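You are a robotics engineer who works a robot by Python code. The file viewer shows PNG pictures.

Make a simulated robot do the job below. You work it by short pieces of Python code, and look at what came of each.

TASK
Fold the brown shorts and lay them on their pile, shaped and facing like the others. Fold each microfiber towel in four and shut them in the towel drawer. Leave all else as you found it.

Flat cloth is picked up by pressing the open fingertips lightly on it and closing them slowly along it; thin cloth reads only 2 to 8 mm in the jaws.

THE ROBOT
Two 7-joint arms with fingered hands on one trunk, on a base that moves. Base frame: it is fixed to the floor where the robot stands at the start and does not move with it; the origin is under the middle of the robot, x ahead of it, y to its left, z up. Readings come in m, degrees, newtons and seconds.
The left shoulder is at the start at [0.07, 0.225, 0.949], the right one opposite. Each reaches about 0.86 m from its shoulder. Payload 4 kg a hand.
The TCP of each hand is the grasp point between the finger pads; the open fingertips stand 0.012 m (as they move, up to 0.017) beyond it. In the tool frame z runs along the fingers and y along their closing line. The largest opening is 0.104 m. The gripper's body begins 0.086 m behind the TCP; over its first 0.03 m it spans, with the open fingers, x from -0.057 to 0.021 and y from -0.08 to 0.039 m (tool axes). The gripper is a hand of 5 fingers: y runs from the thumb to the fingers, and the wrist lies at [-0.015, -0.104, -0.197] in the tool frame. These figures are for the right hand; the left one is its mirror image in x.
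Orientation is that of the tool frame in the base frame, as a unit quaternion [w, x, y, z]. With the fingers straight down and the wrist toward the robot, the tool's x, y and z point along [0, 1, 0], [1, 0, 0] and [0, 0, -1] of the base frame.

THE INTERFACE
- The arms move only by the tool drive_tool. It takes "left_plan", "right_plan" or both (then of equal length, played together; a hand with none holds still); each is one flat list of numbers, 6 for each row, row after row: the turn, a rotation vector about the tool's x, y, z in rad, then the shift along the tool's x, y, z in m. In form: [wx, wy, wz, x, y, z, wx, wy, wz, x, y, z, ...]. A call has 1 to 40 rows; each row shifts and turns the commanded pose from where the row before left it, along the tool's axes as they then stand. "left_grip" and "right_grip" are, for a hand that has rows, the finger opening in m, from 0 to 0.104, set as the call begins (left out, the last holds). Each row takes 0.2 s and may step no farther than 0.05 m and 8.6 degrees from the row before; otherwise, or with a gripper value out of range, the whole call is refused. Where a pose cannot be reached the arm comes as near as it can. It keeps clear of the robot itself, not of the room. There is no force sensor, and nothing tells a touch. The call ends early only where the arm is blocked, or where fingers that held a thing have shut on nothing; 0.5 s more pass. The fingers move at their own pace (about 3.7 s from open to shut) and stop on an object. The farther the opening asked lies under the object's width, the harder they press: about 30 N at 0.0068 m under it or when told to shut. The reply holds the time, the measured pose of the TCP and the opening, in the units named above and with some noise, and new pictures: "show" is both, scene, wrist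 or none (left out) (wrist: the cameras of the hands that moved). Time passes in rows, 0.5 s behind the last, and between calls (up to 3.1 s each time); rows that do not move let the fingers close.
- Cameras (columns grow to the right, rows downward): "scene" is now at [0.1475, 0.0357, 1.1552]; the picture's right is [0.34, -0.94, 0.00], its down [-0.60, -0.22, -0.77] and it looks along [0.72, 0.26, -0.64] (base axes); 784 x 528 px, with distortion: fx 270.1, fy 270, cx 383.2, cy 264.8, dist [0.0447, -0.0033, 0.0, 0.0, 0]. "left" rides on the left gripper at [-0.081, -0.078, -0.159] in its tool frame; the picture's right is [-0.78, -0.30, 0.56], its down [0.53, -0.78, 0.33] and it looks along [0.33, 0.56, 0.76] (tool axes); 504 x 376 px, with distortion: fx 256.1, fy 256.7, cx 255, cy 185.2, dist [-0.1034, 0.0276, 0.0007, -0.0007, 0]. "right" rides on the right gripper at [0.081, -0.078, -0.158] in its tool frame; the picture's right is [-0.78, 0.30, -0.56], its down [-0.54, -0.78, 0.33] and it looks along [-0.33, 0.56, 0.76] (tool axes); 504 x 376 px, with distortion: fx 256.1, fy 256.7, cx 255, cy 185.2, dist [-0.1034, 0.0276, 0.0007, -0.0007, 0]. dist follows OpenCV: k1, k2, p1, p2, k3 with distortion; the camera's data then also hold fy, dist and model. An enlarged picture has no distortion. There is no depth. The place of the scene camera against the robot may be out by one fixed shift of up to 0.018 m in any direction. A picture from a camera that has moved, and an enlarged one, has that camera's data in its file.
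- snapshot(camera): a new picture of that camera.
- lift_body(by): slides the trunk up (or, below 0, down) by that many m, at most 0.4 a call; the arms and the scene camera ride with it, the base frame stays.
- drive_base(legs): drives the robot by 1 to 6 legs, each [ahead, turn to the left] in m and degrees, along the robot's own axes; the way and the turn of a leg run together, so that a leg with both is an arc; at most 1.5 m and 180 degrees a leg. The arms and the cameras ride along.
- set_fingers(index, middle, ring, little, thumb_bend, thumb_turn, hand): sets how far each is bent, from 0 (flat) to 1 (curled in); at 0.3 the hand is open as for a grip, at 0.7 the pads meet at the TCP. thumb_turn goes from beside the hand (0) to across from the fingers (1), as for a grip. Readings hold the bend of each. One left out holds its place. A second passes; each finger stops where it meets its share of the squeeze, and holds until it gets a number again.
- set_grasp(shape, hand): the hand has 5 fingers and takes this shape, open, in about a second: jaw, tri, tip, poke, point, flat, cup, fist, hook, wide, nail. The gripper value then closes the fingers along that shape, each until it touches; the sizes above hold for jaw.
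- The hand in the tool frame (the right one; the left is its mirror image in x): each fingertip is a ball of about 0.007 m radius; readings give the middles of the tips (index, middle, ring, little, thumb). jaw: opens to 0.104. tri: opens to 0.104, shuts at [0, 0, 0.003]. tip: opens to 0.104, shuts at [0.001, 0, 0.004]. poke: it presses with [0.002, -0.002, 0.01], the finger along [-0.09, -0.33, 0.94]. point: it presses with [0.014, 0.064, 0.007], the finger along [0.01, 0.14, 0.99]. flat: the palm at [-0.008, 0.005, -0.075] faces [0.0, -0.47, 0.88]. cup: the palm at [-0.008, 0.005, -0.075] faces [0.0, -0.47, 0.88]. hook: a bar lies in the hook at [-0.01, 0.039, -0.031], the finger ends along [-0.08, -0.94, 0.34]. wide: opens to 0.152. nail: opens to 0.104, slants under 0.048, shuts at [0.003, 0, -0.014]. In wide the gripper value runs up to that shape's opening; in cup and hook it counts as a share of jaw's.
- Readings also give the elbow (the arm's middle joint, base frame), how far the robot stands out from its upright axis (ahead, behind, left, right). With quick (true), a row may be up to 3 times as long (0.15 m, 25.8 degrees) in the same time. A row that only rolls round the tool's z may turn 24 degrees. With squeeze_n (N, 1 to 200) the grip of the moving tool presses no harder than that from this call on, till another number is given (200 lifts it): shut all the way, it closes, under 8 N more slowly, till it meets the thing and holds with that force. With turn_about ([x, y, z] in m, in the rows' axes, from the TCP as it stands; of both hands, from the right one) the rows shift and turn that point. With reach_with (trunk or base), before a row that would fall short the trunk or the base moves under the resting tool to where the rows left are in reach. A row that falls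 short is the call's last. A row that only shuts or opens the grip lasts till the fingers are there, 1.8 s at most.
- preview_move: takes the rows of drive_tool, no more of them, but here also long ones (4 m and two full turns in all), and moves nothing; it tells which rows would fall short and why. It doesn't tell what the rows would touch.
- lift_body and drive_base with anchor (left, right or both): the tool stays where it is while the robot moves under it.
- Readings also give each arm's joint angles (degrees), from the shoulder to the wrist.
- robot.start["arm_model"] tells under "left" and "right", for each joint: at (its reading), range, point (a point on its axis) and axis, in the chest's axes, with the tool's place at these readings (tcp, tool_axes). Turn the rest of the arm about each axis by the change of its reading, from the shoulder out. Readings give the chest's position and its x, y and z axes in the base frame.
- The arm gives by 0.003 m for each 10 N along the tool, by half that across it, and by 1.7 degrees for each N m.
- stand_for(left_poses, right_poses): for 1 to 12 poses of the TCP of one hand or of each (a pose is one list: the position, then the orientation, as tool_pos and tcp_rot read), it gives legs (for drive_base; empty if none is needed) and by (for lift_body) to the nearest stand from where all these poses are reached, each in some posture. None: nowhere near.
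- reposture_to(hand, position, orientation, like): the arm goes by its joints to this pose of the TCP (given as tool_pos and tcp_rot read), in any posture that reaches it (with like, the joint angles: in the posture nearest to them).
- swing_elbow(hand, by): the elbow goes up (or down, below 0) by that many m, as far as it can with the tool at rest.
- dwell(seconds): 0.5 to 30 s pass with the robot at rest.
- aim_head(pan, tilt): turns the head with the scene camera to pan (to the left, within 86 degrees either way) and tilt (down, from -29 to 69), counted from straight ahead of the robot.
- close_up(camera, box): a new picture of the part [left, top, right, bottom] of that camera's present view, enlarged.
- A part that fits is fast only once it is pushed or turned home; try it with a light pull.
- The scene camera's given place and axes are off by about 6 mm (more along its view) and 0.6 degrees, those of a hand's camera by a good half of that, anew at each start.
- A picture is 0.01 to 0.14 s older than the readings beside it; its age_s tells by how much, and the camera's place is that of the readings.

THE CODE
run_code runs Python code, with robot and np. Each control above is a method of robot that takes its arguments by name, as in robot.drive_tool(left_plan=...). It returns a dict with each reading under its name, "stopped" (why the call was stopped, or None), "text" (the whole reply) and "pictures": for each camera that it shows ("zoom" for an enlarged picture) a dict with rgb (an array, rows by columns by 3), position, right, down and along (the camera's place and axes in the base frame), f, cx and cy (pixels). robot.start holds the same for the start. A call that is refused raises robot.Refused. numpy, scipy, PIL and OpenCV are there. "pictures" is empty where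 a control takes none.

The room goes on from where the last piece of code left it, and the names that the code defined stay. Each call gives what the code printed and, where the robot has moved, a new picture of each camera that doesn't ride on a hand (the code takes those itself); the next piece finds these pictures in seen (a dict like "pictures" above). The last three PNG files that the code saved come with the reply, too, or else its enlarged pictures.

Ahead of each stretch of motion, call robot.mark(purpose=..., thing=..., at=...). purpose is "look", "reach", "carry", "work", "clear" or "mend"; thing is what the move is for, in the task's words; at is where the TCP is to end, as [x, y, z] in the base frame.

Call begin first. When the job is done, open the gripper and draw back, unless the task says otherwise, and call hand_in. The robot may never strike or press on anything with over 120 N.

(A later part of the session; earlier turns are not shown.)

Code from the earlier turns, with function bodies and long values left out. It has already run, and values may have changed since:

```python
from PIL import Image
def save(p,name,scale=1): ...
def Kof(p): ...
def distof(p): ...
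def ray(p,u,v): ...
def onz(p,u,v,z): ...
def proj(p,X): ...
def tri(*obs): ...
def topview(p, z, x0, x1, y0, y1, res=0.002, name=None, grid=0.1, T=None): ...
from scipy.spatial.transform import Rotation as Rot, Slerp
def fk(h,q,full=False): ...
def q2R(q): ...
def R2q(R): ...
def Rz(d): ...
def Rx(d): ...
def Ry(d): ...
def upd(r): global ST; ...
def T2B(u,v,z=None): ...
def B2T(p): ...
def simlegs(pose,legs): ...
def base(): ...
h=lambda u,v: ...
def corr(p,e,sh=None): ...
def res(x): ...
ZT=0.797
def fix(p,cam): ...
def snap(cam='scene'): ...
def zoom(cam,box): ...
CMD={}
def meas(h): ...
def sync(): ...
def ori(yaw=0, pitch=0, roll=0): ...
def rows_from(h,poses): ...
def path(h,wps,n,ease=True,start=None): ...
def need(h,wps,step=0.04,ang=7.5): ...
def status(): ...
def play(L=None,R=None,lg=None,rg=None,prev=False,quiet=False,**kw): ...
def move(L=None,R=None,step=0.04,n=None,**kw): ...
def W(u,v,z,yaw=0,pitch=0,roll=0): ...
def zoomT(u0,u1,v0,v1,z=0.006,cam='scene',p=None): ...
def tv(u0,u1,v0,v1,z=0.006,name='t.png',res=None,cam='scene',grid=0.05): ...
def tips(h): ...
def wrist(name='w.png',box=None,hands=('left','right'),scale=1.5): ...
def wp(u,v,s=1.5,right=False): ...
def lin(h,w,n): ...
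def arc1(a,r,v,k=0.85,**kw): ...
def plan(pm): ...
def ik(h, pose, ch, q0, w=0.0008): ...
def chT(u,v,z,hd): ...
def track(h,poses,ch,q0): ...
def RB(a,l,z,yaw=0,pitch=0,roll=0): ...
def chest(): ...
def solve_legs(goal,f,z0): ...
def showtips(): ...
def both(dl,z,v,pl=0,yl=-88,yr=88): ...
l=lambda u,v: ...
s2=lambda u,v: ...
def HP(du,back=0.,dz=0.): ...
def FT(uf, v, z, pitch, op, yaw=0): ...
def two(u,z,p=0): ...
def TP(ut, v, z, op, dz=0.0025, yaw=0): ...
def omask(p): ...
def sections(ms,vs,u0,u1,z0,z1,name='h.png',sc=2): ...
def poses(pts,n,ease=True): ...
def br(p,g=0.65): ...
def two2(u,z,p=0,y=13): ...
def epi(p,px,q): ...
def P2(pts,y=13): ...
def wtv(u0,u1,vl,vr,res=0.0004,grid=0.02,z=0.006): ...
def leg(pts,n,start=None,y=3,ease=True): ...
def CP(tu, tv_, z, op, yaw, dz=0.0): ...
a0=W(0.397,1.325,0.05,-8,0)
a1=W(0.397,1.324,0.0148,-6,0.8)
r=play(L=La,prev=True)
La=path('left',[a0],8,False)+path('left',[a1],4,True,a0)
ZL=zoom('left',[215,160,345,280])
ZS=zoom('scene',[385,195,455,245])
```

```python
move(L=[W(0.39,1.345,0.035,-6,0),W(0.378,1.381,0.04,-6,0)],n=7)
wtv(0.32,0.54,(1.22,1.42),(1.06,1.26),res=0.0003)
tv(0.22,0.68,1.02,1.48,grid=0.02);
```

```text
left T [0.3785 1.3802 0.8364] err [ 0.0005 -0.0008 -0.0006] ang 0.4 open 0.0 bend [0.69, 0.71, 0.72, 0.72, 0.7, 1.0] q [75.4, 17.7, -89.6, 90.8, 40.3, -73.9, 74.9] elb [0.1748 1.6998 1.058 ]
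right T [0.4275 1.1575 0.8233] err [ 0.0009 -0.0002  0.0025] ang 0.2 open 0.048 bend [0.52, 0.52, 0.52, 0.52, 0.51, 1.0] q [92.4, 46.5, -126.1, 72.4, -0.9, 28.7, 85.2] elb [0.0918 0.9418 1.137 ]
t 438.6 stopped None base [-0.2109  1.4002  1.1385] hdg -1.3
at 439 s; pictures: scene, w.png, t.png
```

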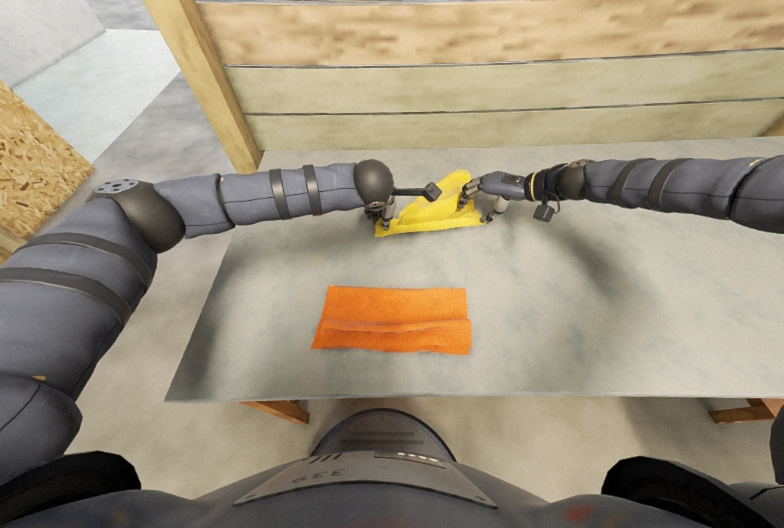

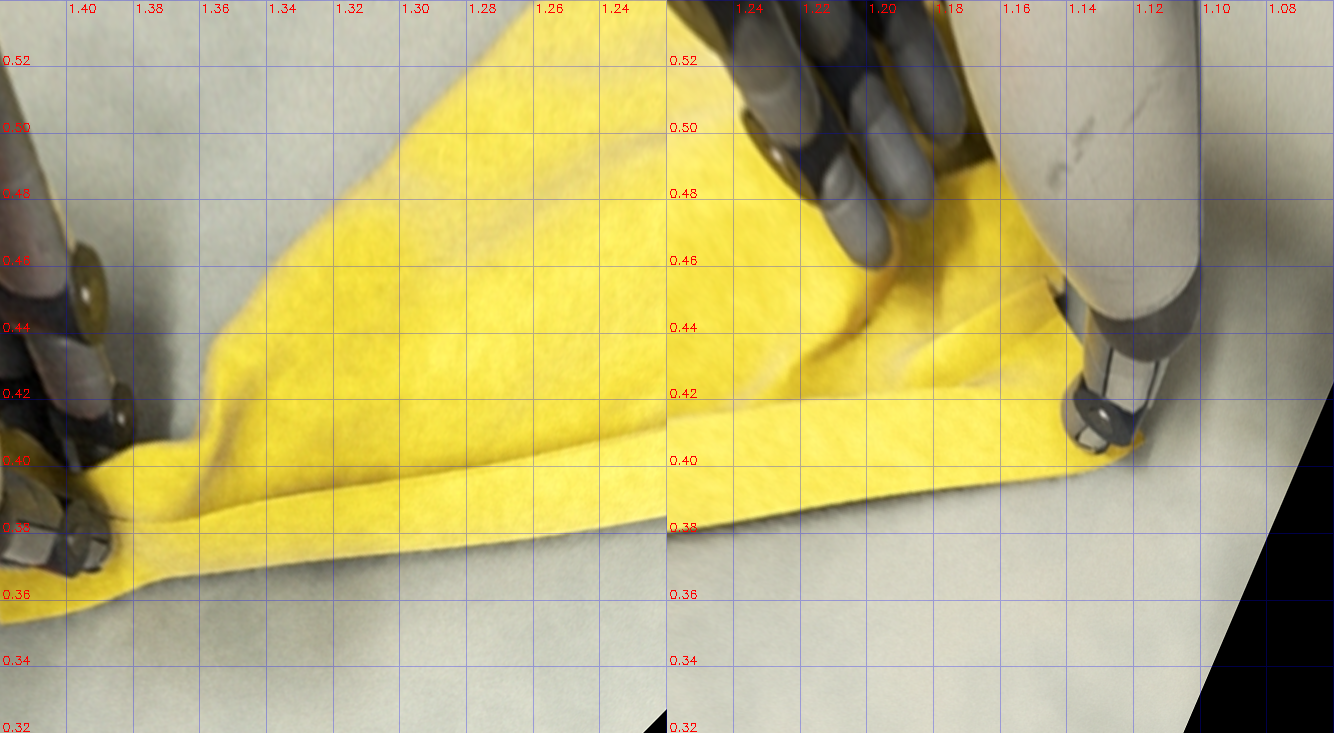

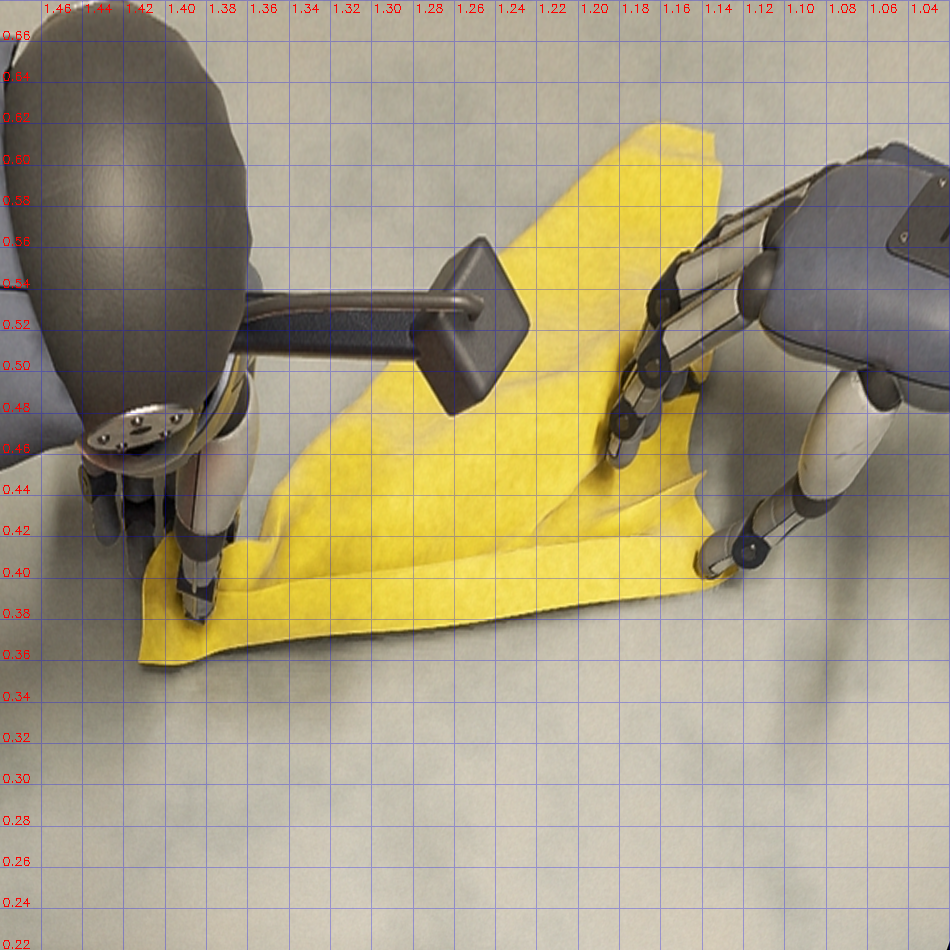

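```python
status(); showtips()
```

```text
left T [0.3785 1.3802 0.8364] err [ 0.0005 -0.0008 -0.0006] ang 0.4 open 0.0 bend [0.69, 0.71, 0.72, 0.72, 0.7, 1.0] q [75.4, 17.7, -89.6, 90.8, 40.3, -73.9, 74.9] elb [0.1748 1.6998 1.058 ]
right T [0.4275 1.1575 0.8233] err [ 0.0009 -0.0002  0.0025] ang 0.2 open 0.048 bend [0.52, 0.52, 0.52, 0.52, 0.51, 1.0] q [92.4, 46.5, -126.1, 72.4, -0.9, 28.7, 85.2] elb [0.0918 0.9418 1.137 ]
t 438.6 stopped None base [-0.2109  1.4002  1.1385] hdg -1.3
left [[0.3822 1.3735 0.0271]
 [0.3845 1.3899 0.0293]
 [0.3813 1.4073 0.0321]
 [0.3676 1.3813 0.0293]] [[-0.0063, 0.0044, 0.0053], [0.0103, 0.0049, 0.0031], [0.0272, -0.0001, 0.0001], [0.0431, 0.0028, -0.0117], [-0.0001, -0.0109, 0.0031]]
right [[0.4405 1.1865 0.0256]
 [0.4541 1.1758 0.0257]
 [0.4671 1.1654 0.0294]
 [0.4107 1.1331 0.0064]] [[0.0061, 0.0316, 0.004], [-0.0112, 0.0308, 0.0036], [-0.0278, 0.031, -0.0002], [-0.0414, 0.0332, -0.012], [-0.0003, -0.0322, 0.0028]]
at 439 s; pictures: none, as the robot has not moved
```

```python
p=snap('scene');Image.fromarray(p['rgb']).resize((1568,1056),Image.LANCZOS).save('s.png')
tv(0.3,0.72,1.02,1.5,grid=0.05)
wrist('w.png')
```

```text
at 439 s; pictures: s.png, t.png, w.png
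```

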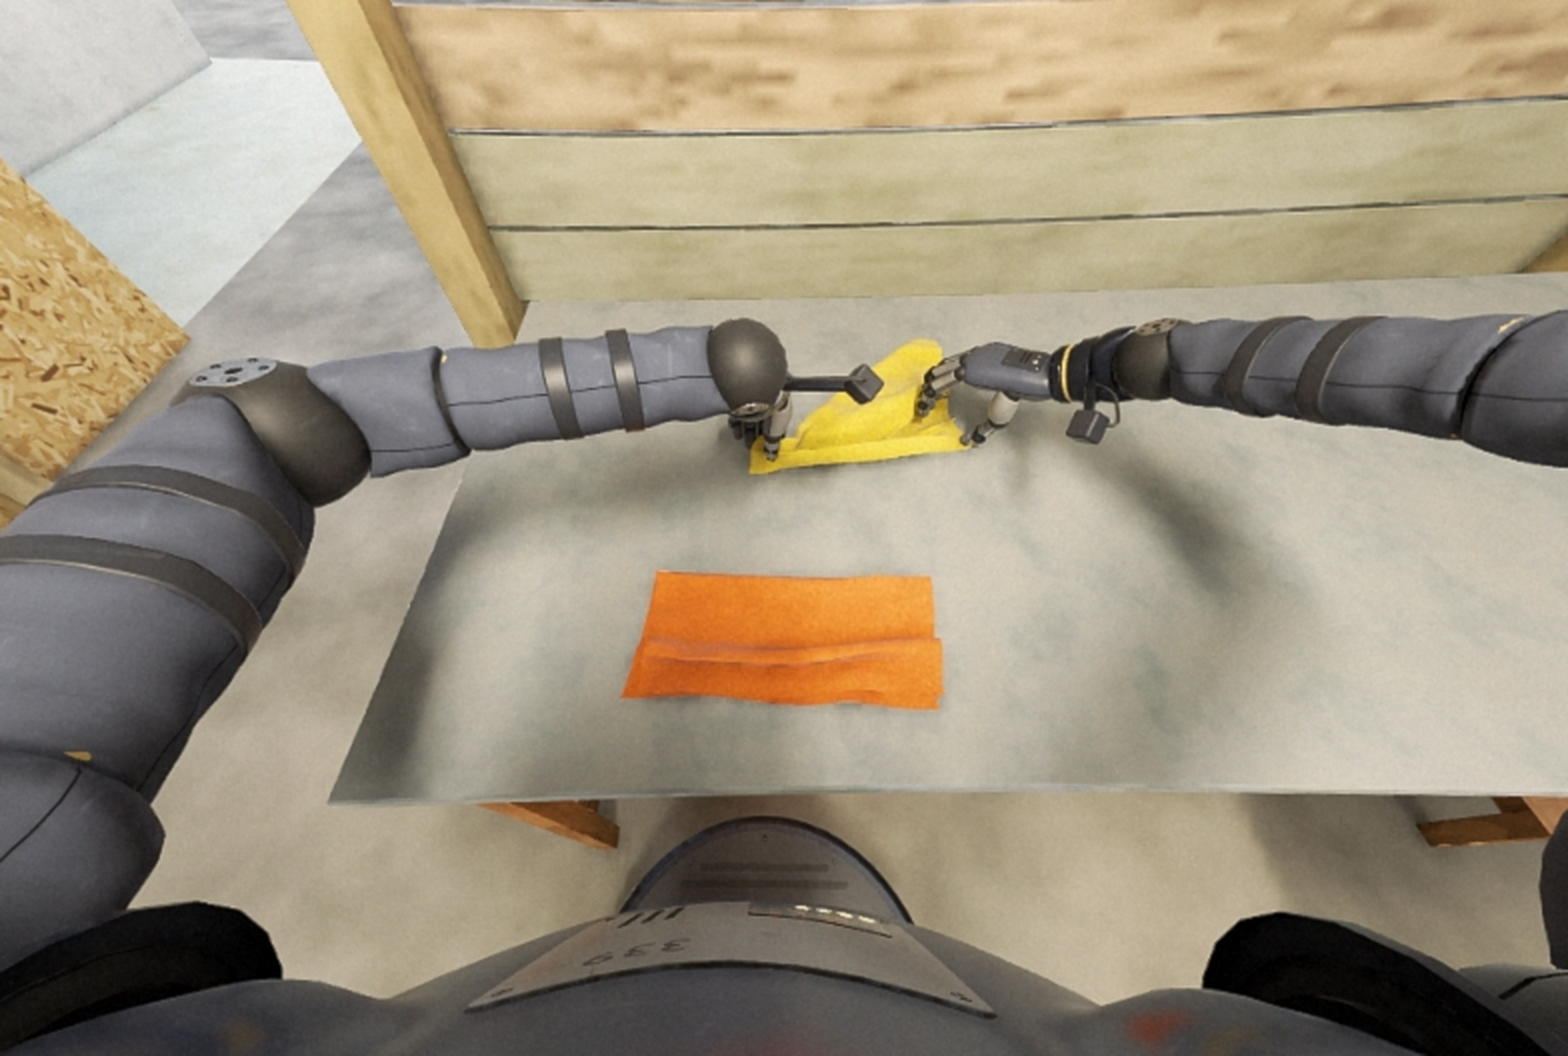

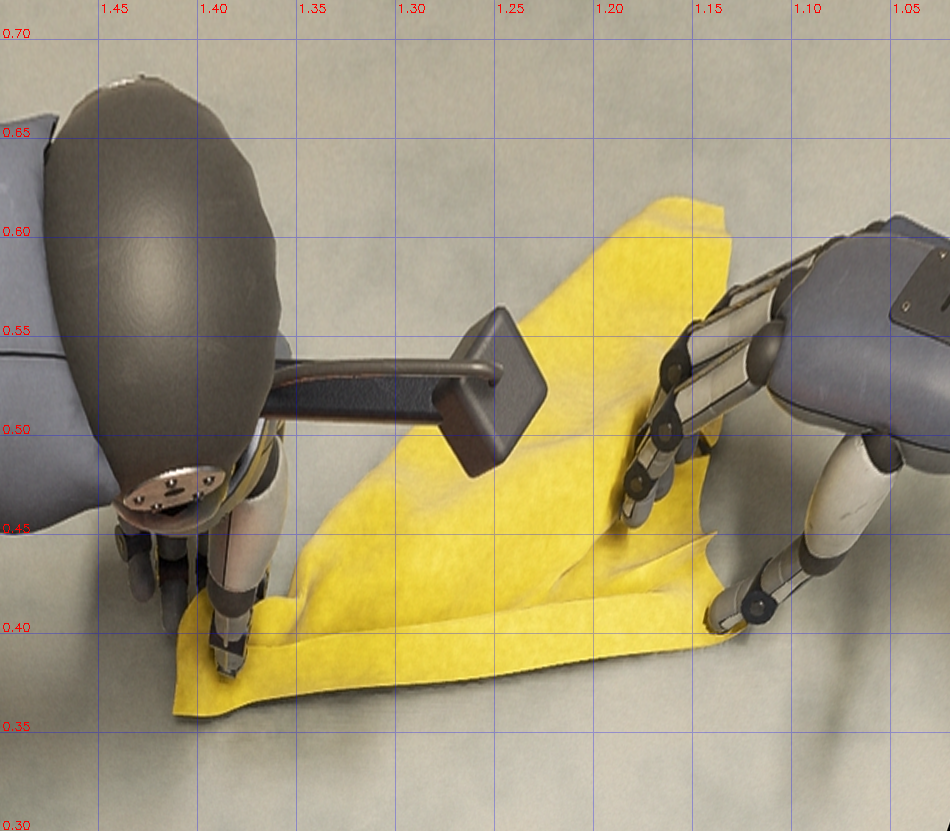

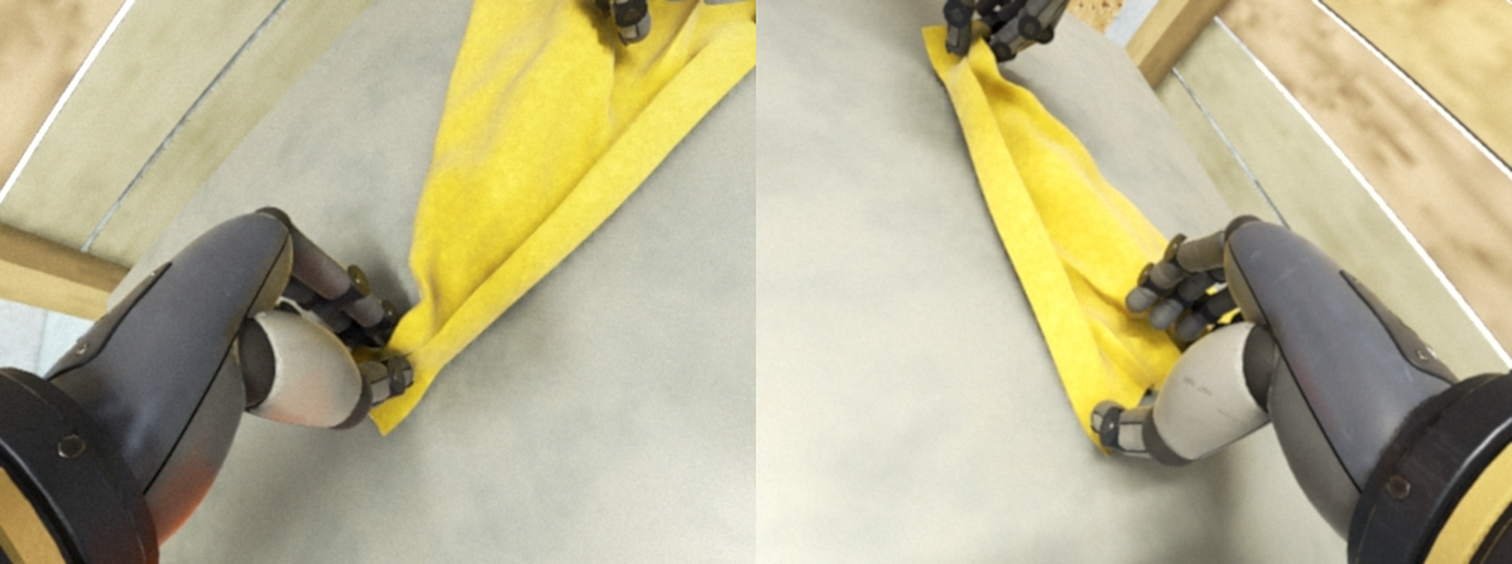

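```python
tv(0.37,0.53,1.08,1.26,grid=0.02)
p=zoom('right',[170,170,330,320]);Image.fromarray(p['rgb']).save('w.png');print(p['rgb'].shape)
p=zoom('scene',[430,170,510,240]);Image.fromarray(p['rgb']).save('s.png')
```

```text
(376, 504, 3)
at 439 s; pictures: t.png, w.png, s.png
```

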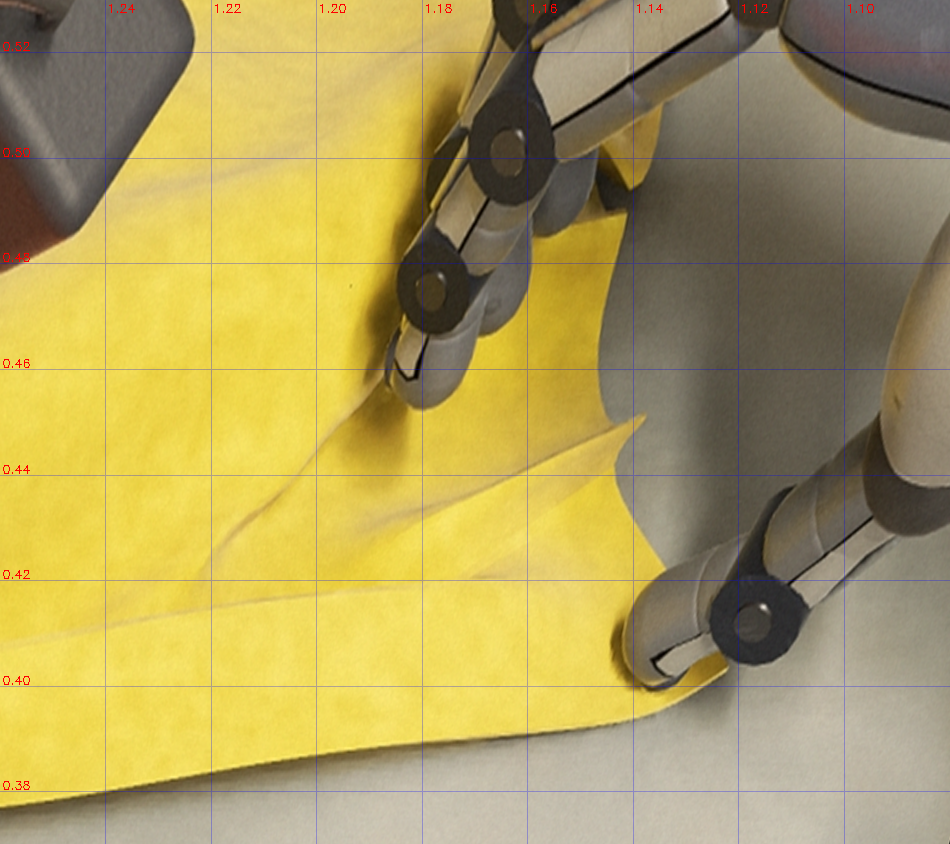

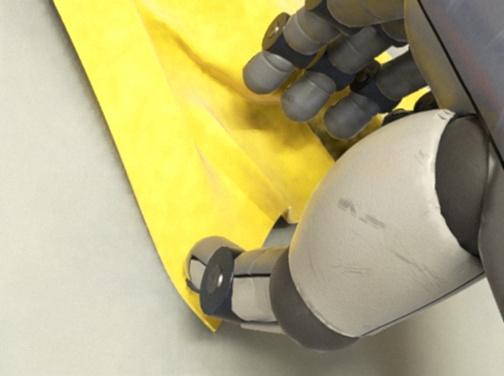

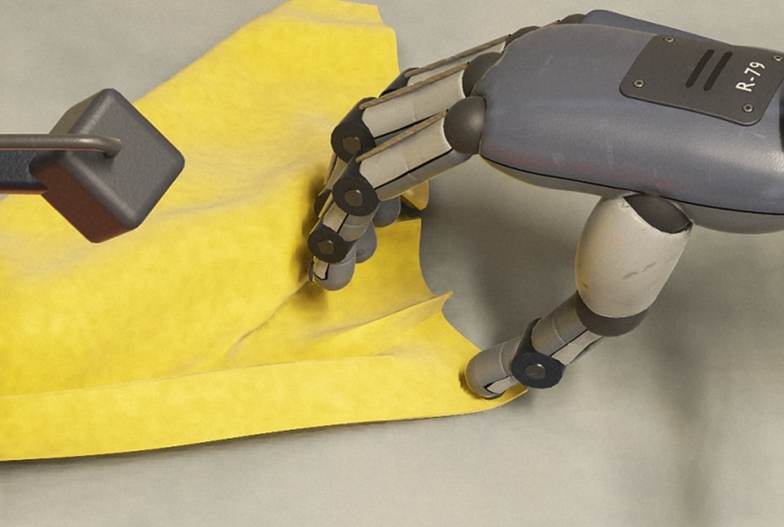

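```python
yw=14
g_hi=TP(0.405,1.153,0.024,0.048,0.002,yw)
g_lo=TP(0.405,1.153,0.004,0.048,0.0005,yw)
print(B2T(g_lo[0])-[0,0,ZT])
c0=CMD['right'];up=(c0[0]+[0,0,0.016],c0[1])
Rp=path('right',[up,g_hi],9,ease=False)
r=play(R=Rp+lin('right',g_hi,1),prev=True)
```

```text
[0.4355 1.1606 0.0142]
every row is in reach
right fingertips at the last pose, as now bent (base frame): [[0.952, 1.183, 0.828], [0.958, 1.167, 0.828], [0.964, 1.151, 0.832], [0.971, 1.139, 0.844], [0.896, 1.153, 0.827]]
at 439 s; pictures: scene
```

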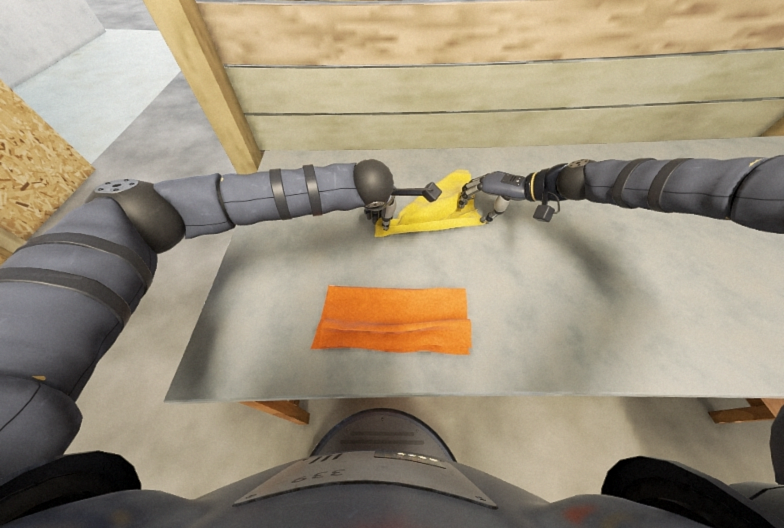

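```python
robot.mark(purpose='mend',thing='yellow microfiber towel',at=[float(x) for x in g_lo[0]])
Rp=path('right',[up,g_hi],10,ease=False)
r=play(R=Rp);showtips()
tv(0.37,0.53,1.08,1.26,grid=0.02)
tv(0.37,0.53,1.08,1.26,grid=0.02,cam='right',name='w.png')
```

```text
left T [0.3792 1.3806 0.8358] err [ 0.0012 -0.0004 -0.0012] ang 0.2 open 0.0 bend [0.7, 0.71, 0.72, 0.72, 0.7, 1.0] q [75.6, 17.7, -89.7, 90.8, 40.5, -73.9, 75.0] elb [0.1748 1.6998 1.059 ]
right T [0.4356 1.1612 0.8305] err [ 0.0002  0.0006 -0.0015] ang 0.2 open 0.0477 bend [0.52, 0.52, 0.52, 0.52, 0.51, 1.0] q [34.8, 13.4, -6.8, 86.9, -157.5, 81.6, 173.1] elb [0.0545 1.0967 0.886 ]
t 443.6 stopped None base [-0.2099  1.4005  1.1382] hdg -1.2
left [[0.3836 1.3738 0.0271]
 [0.3851 1.3904 0.0287]
 [0.3819 1.4077 0.0316]
 [0.3683 1.3817 0.0287]] [[-0.0063, 0.0051, 0.0047], [0.0103, 0.0049, 0.0031], [0.0272, -0.0001, 0.0001], [0.0431, 0.0028, -0.0117], [-0.0001, -0.0109, 0.0031]]
right [[0.4649 1.1748 0.0235]
 [0.4683 1.1578 0.0238]
 [0.4724 1.1417 0.0276]
 [0.4046 1.1532 0.0227]] [[0.0061, 0.0316, 0.004], [-0.0112, 0.0308, 0.0036], [-0.0278, 0.031, -0.0002], [-0.0414, 0.0332, -0.012], [-0.0003, -0.0322, 0.0028]]
at 444 s; pictures: scene, t.png, w.png
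```

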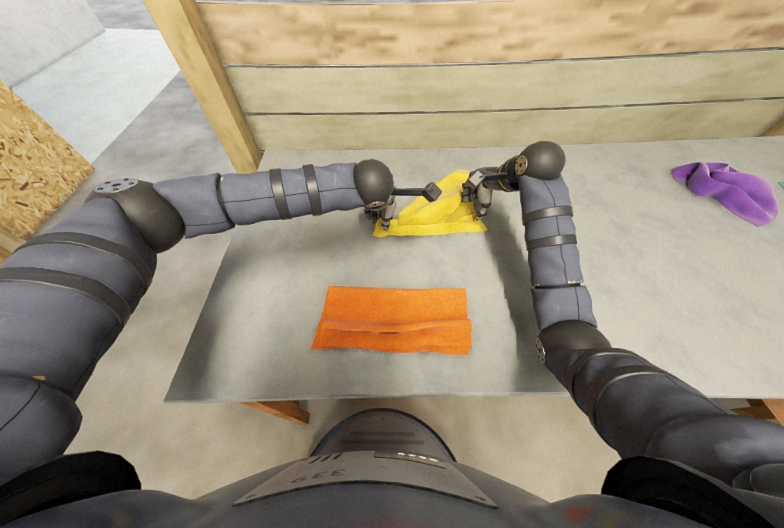

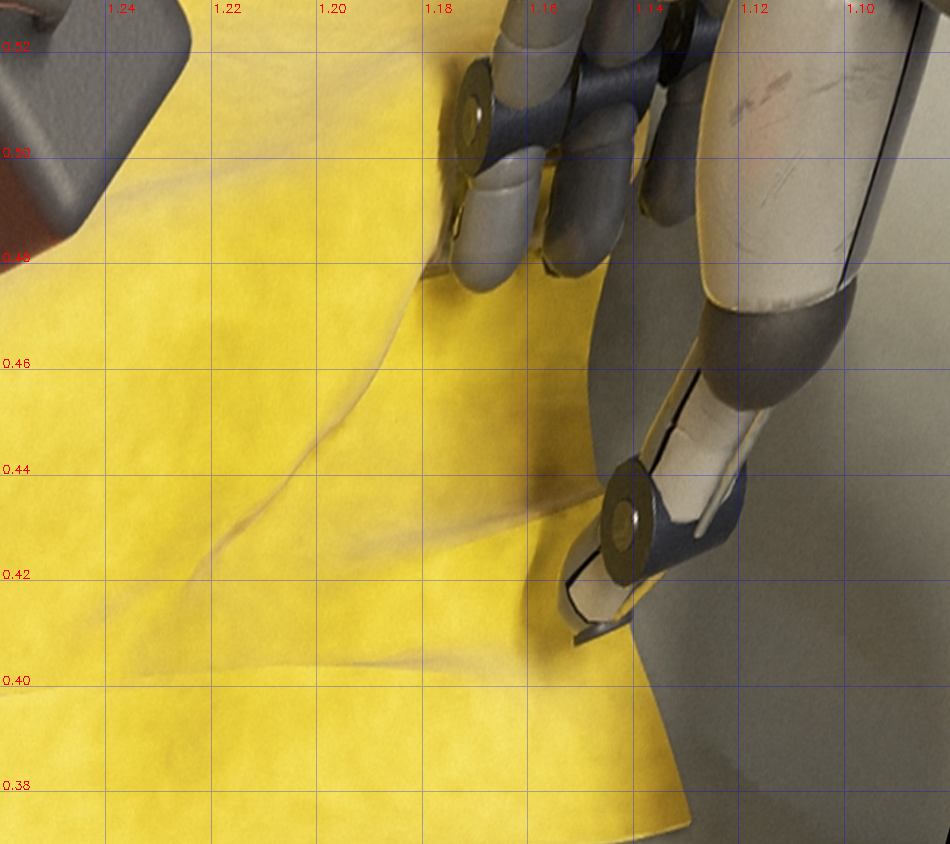

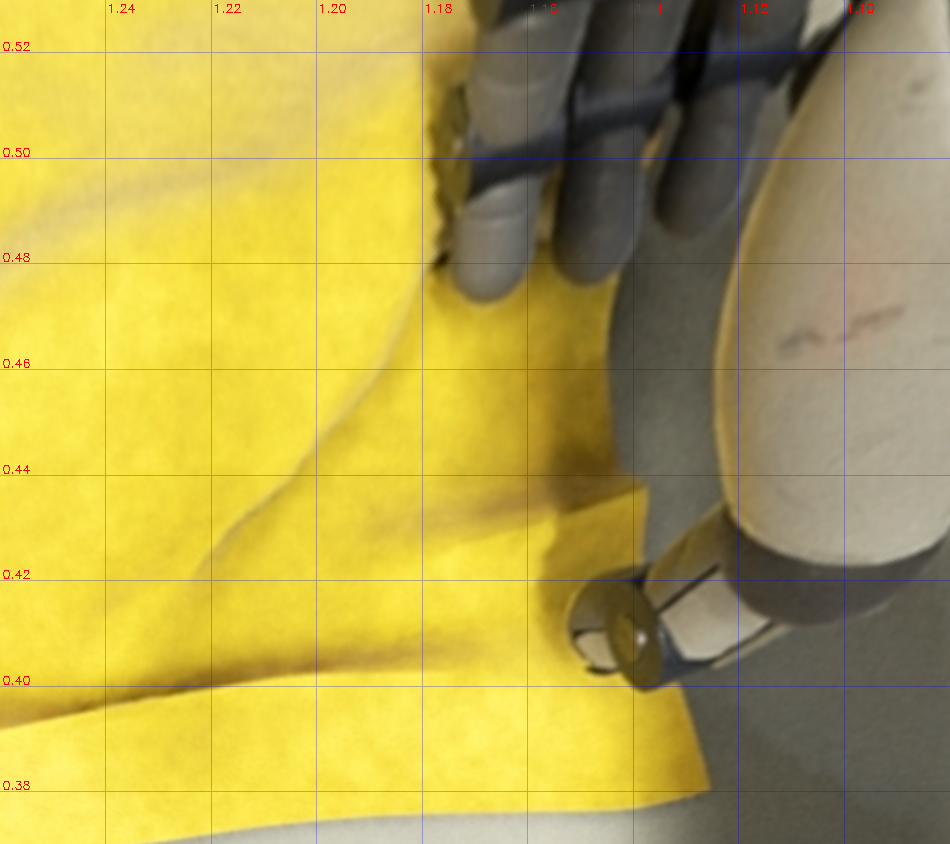

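```python
am=robot.start['arm_model']['right']
print(type(am), am.keys() if isinstance(am,dict) else None)
for j in (am['joints'] if isinstance(am,dict) and 'joints' in am else []): print(j['range'])
g_lo=TP(0.392,1.158,0.004,0.052,0.0005,8)
print(B2T(g_lo[0])-[0,0,ZT])
seq=[g_lo,W(0.42,1.15,0.1,5),W(0.42,1.14,0.31,3),W(0.3,1.14,0.26,3),W(0.52,1.14,0.09,3),W(0.38,1.14,0.02,3)]
Rp=[];st=None
for w in seq:
    Rp+=path('right',[w],6,ease=False,start=st);st=w
r=play(R=Rp,prev=True)
```

```text
<class 'dict'> dict_keys(['at', 'range', 'point', 'axis', 'slides', 'tcp', 'tool_axes'])
[0.4252 1.1627 0.0142]
right hand would fall short: row 5, 7, 11, 14, 17, 20, 21, 22, 23, 24, 30 (row 5: joint 5, 7 at its end (1 is at the shoulder); short by 0.004 m and 2.0 degrees; another posture of the arm reaches the last pose; with reach_with the robot looks for a place from which the rows are in reach)
right fingertips at the last pose, as now bent (base frame): [[0.902, 1.149, 0.812], [0.906, 1.132, 0.812], [0.909, 1.115, 0.816], [0.914, 1.102, 0.828], [0.842, 1.13, 0.813]]
at 444 s; pictures: scene
```

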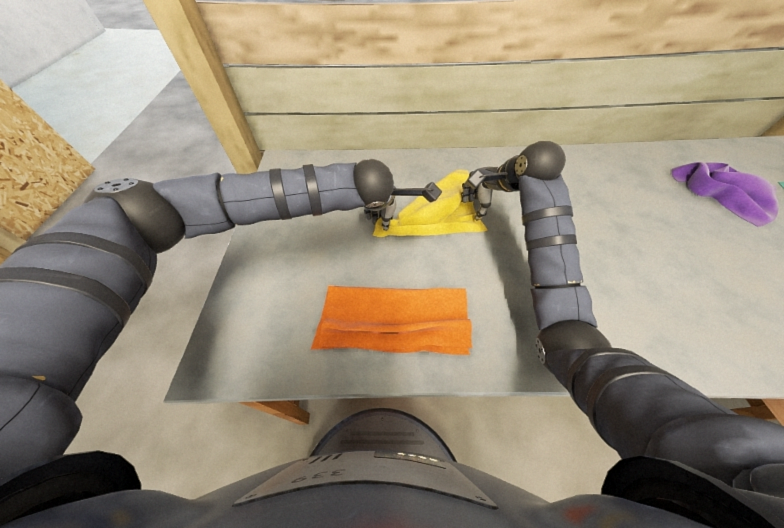

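```python
print(am['range'])
w1=W(0.44,1.13,0.12,18)
r=move(R=[W(0.437,1.158,0.07,16),w1],n=5,prev=True)
if 'every row is in reach' in r['text']:
    robot.mark(purpose='mend',thing='yellow microfiber towel',at=[float(x) for x in g_lo[0]])
    move(R=[W(0.437,1.158,0.07,16),w1],n=5)
    w2=W(0.425,1.14,0.11,8)
    q=Rot.from_matrix(w2[1]).as_quat();q=[q[3],q[0],q[1],q[2]]
    try:
        r=upd(robot.reposture_to(hand='right',position=[float(x) for x in w2[0]],orientation=[float(x) for x in q],like=[72,18,-88,85,38,-72,72]))
        CMD['right']=w2;status();print(r['text'][:400])
    except robot.Refused as e: print('refused',e)
```

```text
[[-66.0, 170.0], [-23.0, 147.0], [-147.0, 147.0], [2.0, 144.0], [-164.0, 164.0], [-115.0, 115.0], [-172.0, 172.0]]
every row is in reach
right fingertips at the last pose, as now bent (base frame): [[0.959, 1.155, 0.911], [0.967, 1.14, 0.911], [0.974, 1.124, 0.915], [0.982, 1.113, 0.927], [0.905, 1.122, 0.913]]
left T [0.3791 1.3803 0.8357] err [ 0.0011 -0.0007 -0.0013] ang 0.2 open 0.0 bend [0.7, 0.71, 0.72, 0.72, 0.7, 1.0] q [75.6, 17.7, -89.7, 90.8, 40.5, -73.8, 75.0] elb [0.1748 1.6998 1.058 ]
right T [0.4405 1.1296 0.9153] err [ 0.0005 -0.0004 -0.0017] ang 0.2 open 0.0477 bend [0.52, 0.52, 0.52, 0.52, 0.51, 1.0] q [45.5, 17.1, -5.1, 85.1, -151.0, 93.1, 168.8] elb [0.0938 1.0749 0.931 ]
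t 445.0 stopped None base [-0.21    1.4     1.1382] hdg -1.2
left T [0.3792 1.3804 0.8357] err [ 0.0012 -0.0006 -0.0013] ang 0.2 open 0.0 bend [0.7, 0.71, 0.72, 0.72, 0.7, 1.0] q [75.5, 17.6, -89.8, 90.8, 40.3, -73.7, 75.0] elb [0.1748 1.6998 1.059 ]
right T [0.4246 1.1396 0.9066] err [-0.0004 -0.0004 -0.0004] ang 0.2 open 0.0477 bend [0.52, 0.52, 0.52, 0.52, 0.51, 1.0] q [86.1, 51.3, -90.7, 92.4, 64.4, -55.9, 40.1] elb [0.0733 0.9253 1.124 ]
t 450.3 stopped None base [-0.21    1.4002  1.1395] hdg -1.2
clock: 450.3
left_tool_pos: [0.8379, 1.3751, 0.8357]
left_tcp_rot: [0.002, 0.694, 0.72, 0.0]
left_opening: 0.0
left_shape: jaw
left_bend: [0.7, 0.71, 0.72, 0.72, 0.7, 1.0]
left_fingertips: [[-0.0063, 0.0051, 0.0047], [0.0103, 0.0049, 0.0031], [0.0272, -0.0001, 0.0001], [0.0431, 0.0028, -0.0117], [-0.0001, -0.0109, 0.0031]]
left_joint angles: [75.5, 17.6, -89.8, 90.8, 40.3, -73.7, 75.0]
left_elbow:
at 450 s; pictures: scene
```

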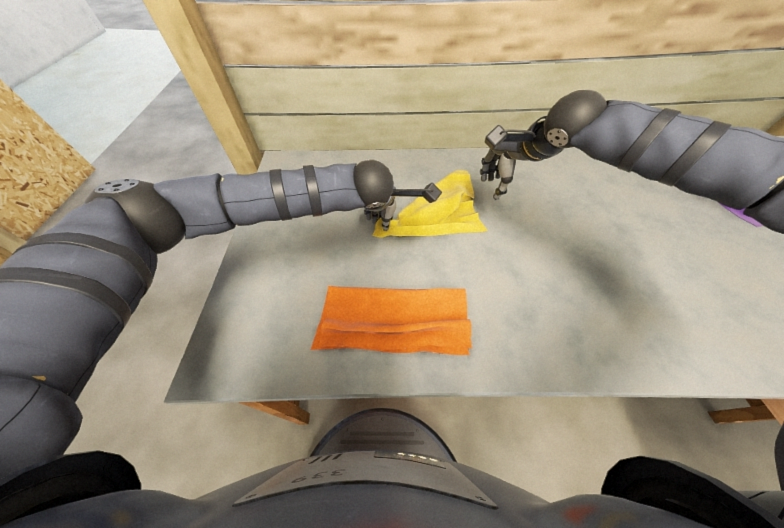

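```python
tv(0.35,0.53,1.08,1.28,grid=0.02)
tv(0.35,0.53,1.08,1.28,grid=0.02,cam='right',name='w.png')
p=zoom('scene',[365,160,500,250]);Image.fromarray(p['rgb']).save('s.png')
```

```text
at 450 s; pictures: t.png, w.png, s.png
```

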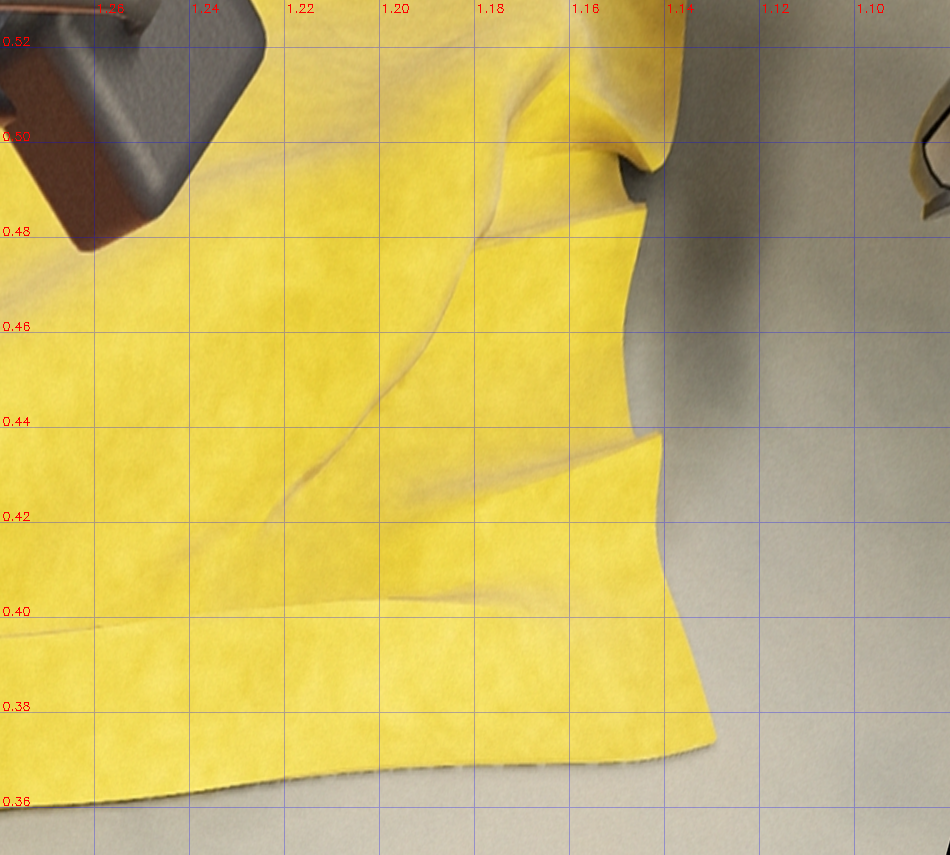

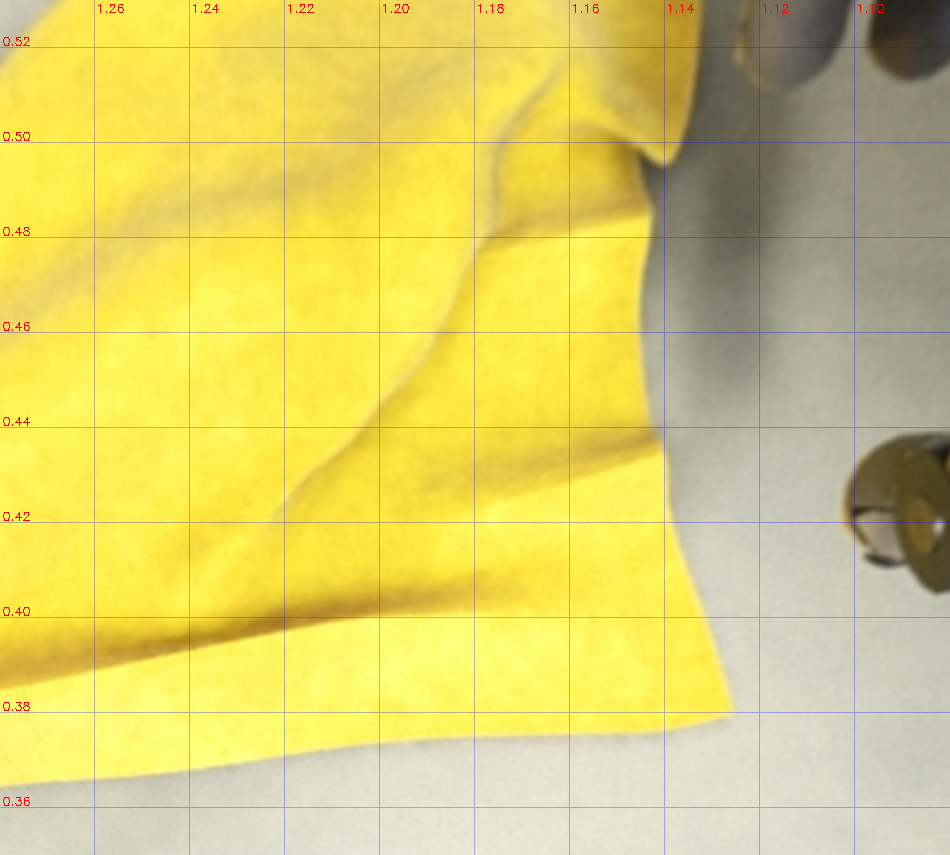

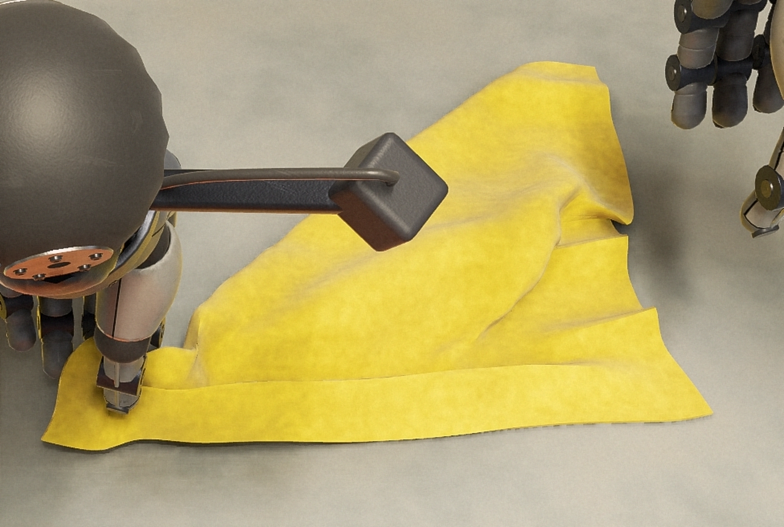

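```python
g_lo=TP(0.389,1.158,0.0032,0.052,0.0003,9)
g_hi=(g_lo[0]+[0,0,0.03],g_lo[1])
print(B2T(g_lo[0])-[0,0,ZT])
r=move(R=[g_hi,g_lo],n=7,prev=True)
if 'every row is in reach' in r['text']:
    robot.mark(purpose='reach',thing='yellow microfiber towel',at=[float(x) for x in g_lo[0]])
    move(R=[g_hi,g_lo],n=7,rg=0.052);showtips()
    tv(0.35,0.53,1.08,1.28,grid=0.02)
    p=zoom('right',[170,170,330,320]);Image.fromarray(p['rgb']).resize((1008,752),Image.LANCZOS).save('w.png')
```

```text
[0.4221 1.1632 0.0133]
every row is in reach
right fingertips at the last pose, as now bent (base frame): [[0.939, 1.181, 0.806], [0.944, 1.165, 0.806], [0.95, 1.149, 0.81], [0.955, 1.136, 0.822], [0.881, 1.157, 0.807]]
left T [0.3787 1.3805 0.8363] err [ 0.0007 -0.0005 -0.0007] ang 0.2 open 0.0 bend [0.7, 0.71, 0.72, 0.72, 0.7, 1.0] q [75.6, 17.7, -89.7, 90.8, 40.4, -73.8, 75.0] elb [0.1748 1.6998 1.059 ]
right T [0.4227 1.1632 0.8128] err [ 0.0006 -0.      0.0025] ang 0.2 open 0.0515 bend [0.5, 0.5, 0.5, 0.5, 0.5, 1.0] q [78.3, 46.9, -95.6, 89.0, 54.6, -46.7, 47.6] elb [0.0869 0.9426 1.088 ]
t 452.2 stopped None base [-0.2107  1.4002  1.1385] hdg -1.2
left [[0.3831 1.3737 0.0276]
 [0.3847 1.3902 0.0292]
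 [0.3815 1.4076 0.0321]
 [0.3679 1.3815 0.0292]] [[-0.0063, 0.0051, 0.0047], [0.0103, 0.0049, 0.0031], [0.0272, -0.0001, 0.0001], [0.0431, 0.0028, -0.0117], [-0.0001, -0.0109, 0.0031]]
right [[0.4547 1.1745 0.0059]
 [0.4567 1.1573 0.0051]
 [0.4599 1.1403 0.0083]
 [0.3893 1.158  0.006 ]] [[0.0062, 0.0334, 0.0031], [-0.0111, 0.0327, 0.0039], [-0.0284, 0.0332, 0.0006], [-0.0432, 0.0352, -0.0117], [0.0, -0.0338, 0.0026]]
at 452 s; pictures: scene, t.png, w.png
```

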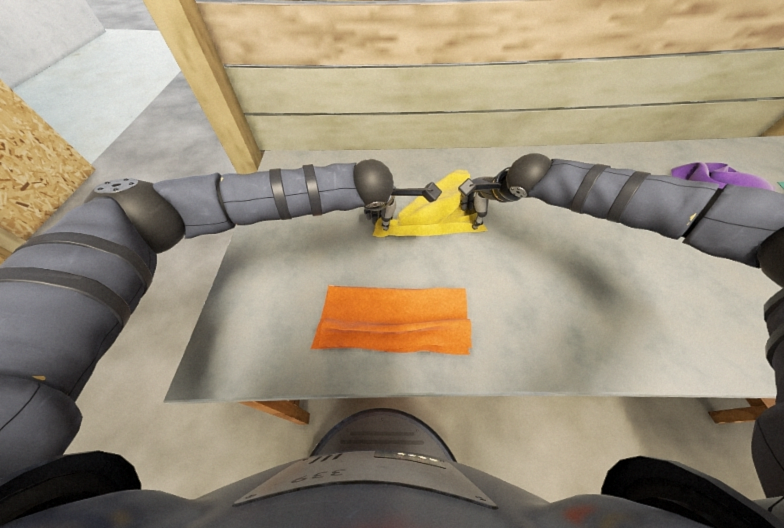

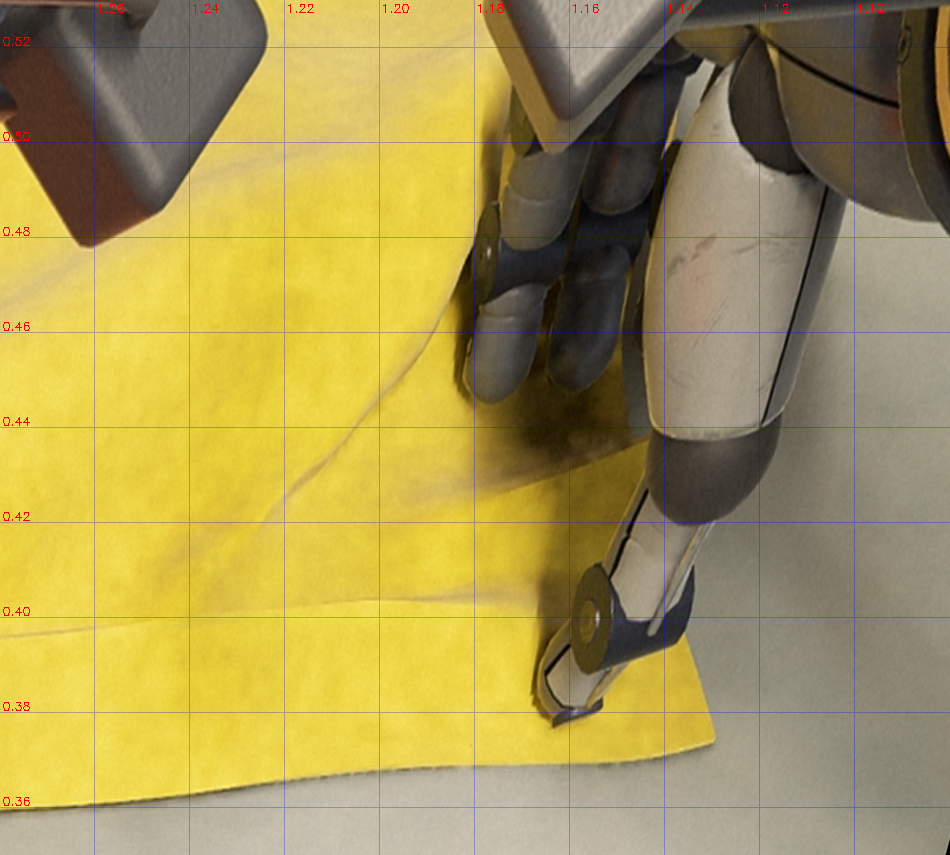

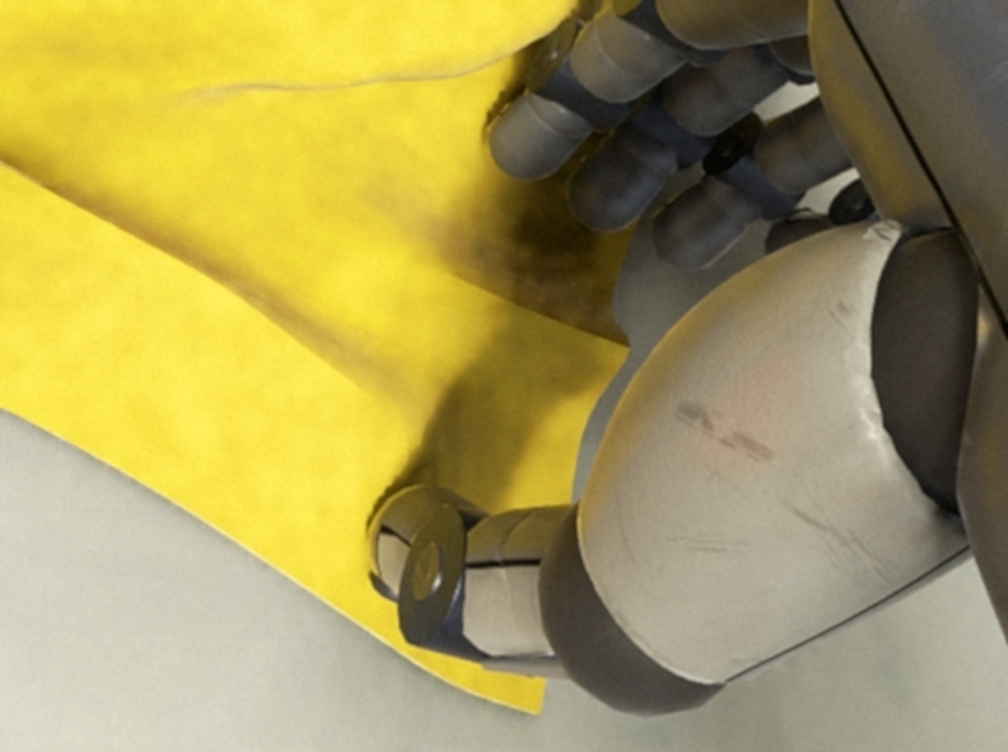

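```python
robot.mark(purpose='reach',thing='yellow microfiber towel',at=[float(x) for x in g_lo[0]])
play(R=[g_lo]*10,rg=0.004);showtips()
tv(0.35,0.53,1.08,1.28,grid=0.02)
p=zoom('right',[170,170,330,320]);Image.fromarray(p['rgb']).resize((1008,752),Image.LANCZOS).save('w.png')
```

```text
left T [0.3788 1.3805 0.836 ] err [ 0.0008 -0.0005 -0.001 ] ang 0.2 open 0.0 bend [0.7, 0.71, 0.72, 0.72, 0.7, 1.0] q [75.6, 17.7, -89.7, 90.8, 40.4, -73.8, 75.0] elb [0.1748 1.6998 1.059 ]
right T [0.4229 1.1637 0.8127] err [0.0008 0.0005 0.0024] ang 0.3 open 0.0015 bend [0.7, 0.7, 0.71, 0.71, 0.68, 1.0] q [78.3, 46.8, -95.6, 89.0, 54.7, -46.7, 47.5] elb [0.087  0.9435 1.088 ]
t 456.1 stopped None base [-0.2105  1.4003  1.1384] hdg -1.2
left [[0.3832 1.3737 0.0273]
 [0.3848 1.3902 0.0289]
 [0.3816 1.4075 0.0318]
 [0.368  1.3815 0.0289]] [[-0.0063, 0.0051, 0.0047], [0.0103, 0.0049, 0.0031], [0.0272, -0.0001, 0.0001], [0.0431, 0.0028, -0.0117], [-0.0001, -0.0109, 0.0031]]
right [[0.4291 1.1707 0.0045]
 [0.4315 1.154  0.0047]
 [0.428  1.136  0.0082]
 [0.4141 1.1613 0.0068]] [[0.0059, 0.0072, 0.0043], [-0.0109, 0.007, 0.004], [-0.0282, 0.0007, 0.0004], [-0.0428, 0.0033, -0.0122], [-0.001, -0.009, 0.0018]]
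at 456 s; pictures: scene, t.png, w.png
```

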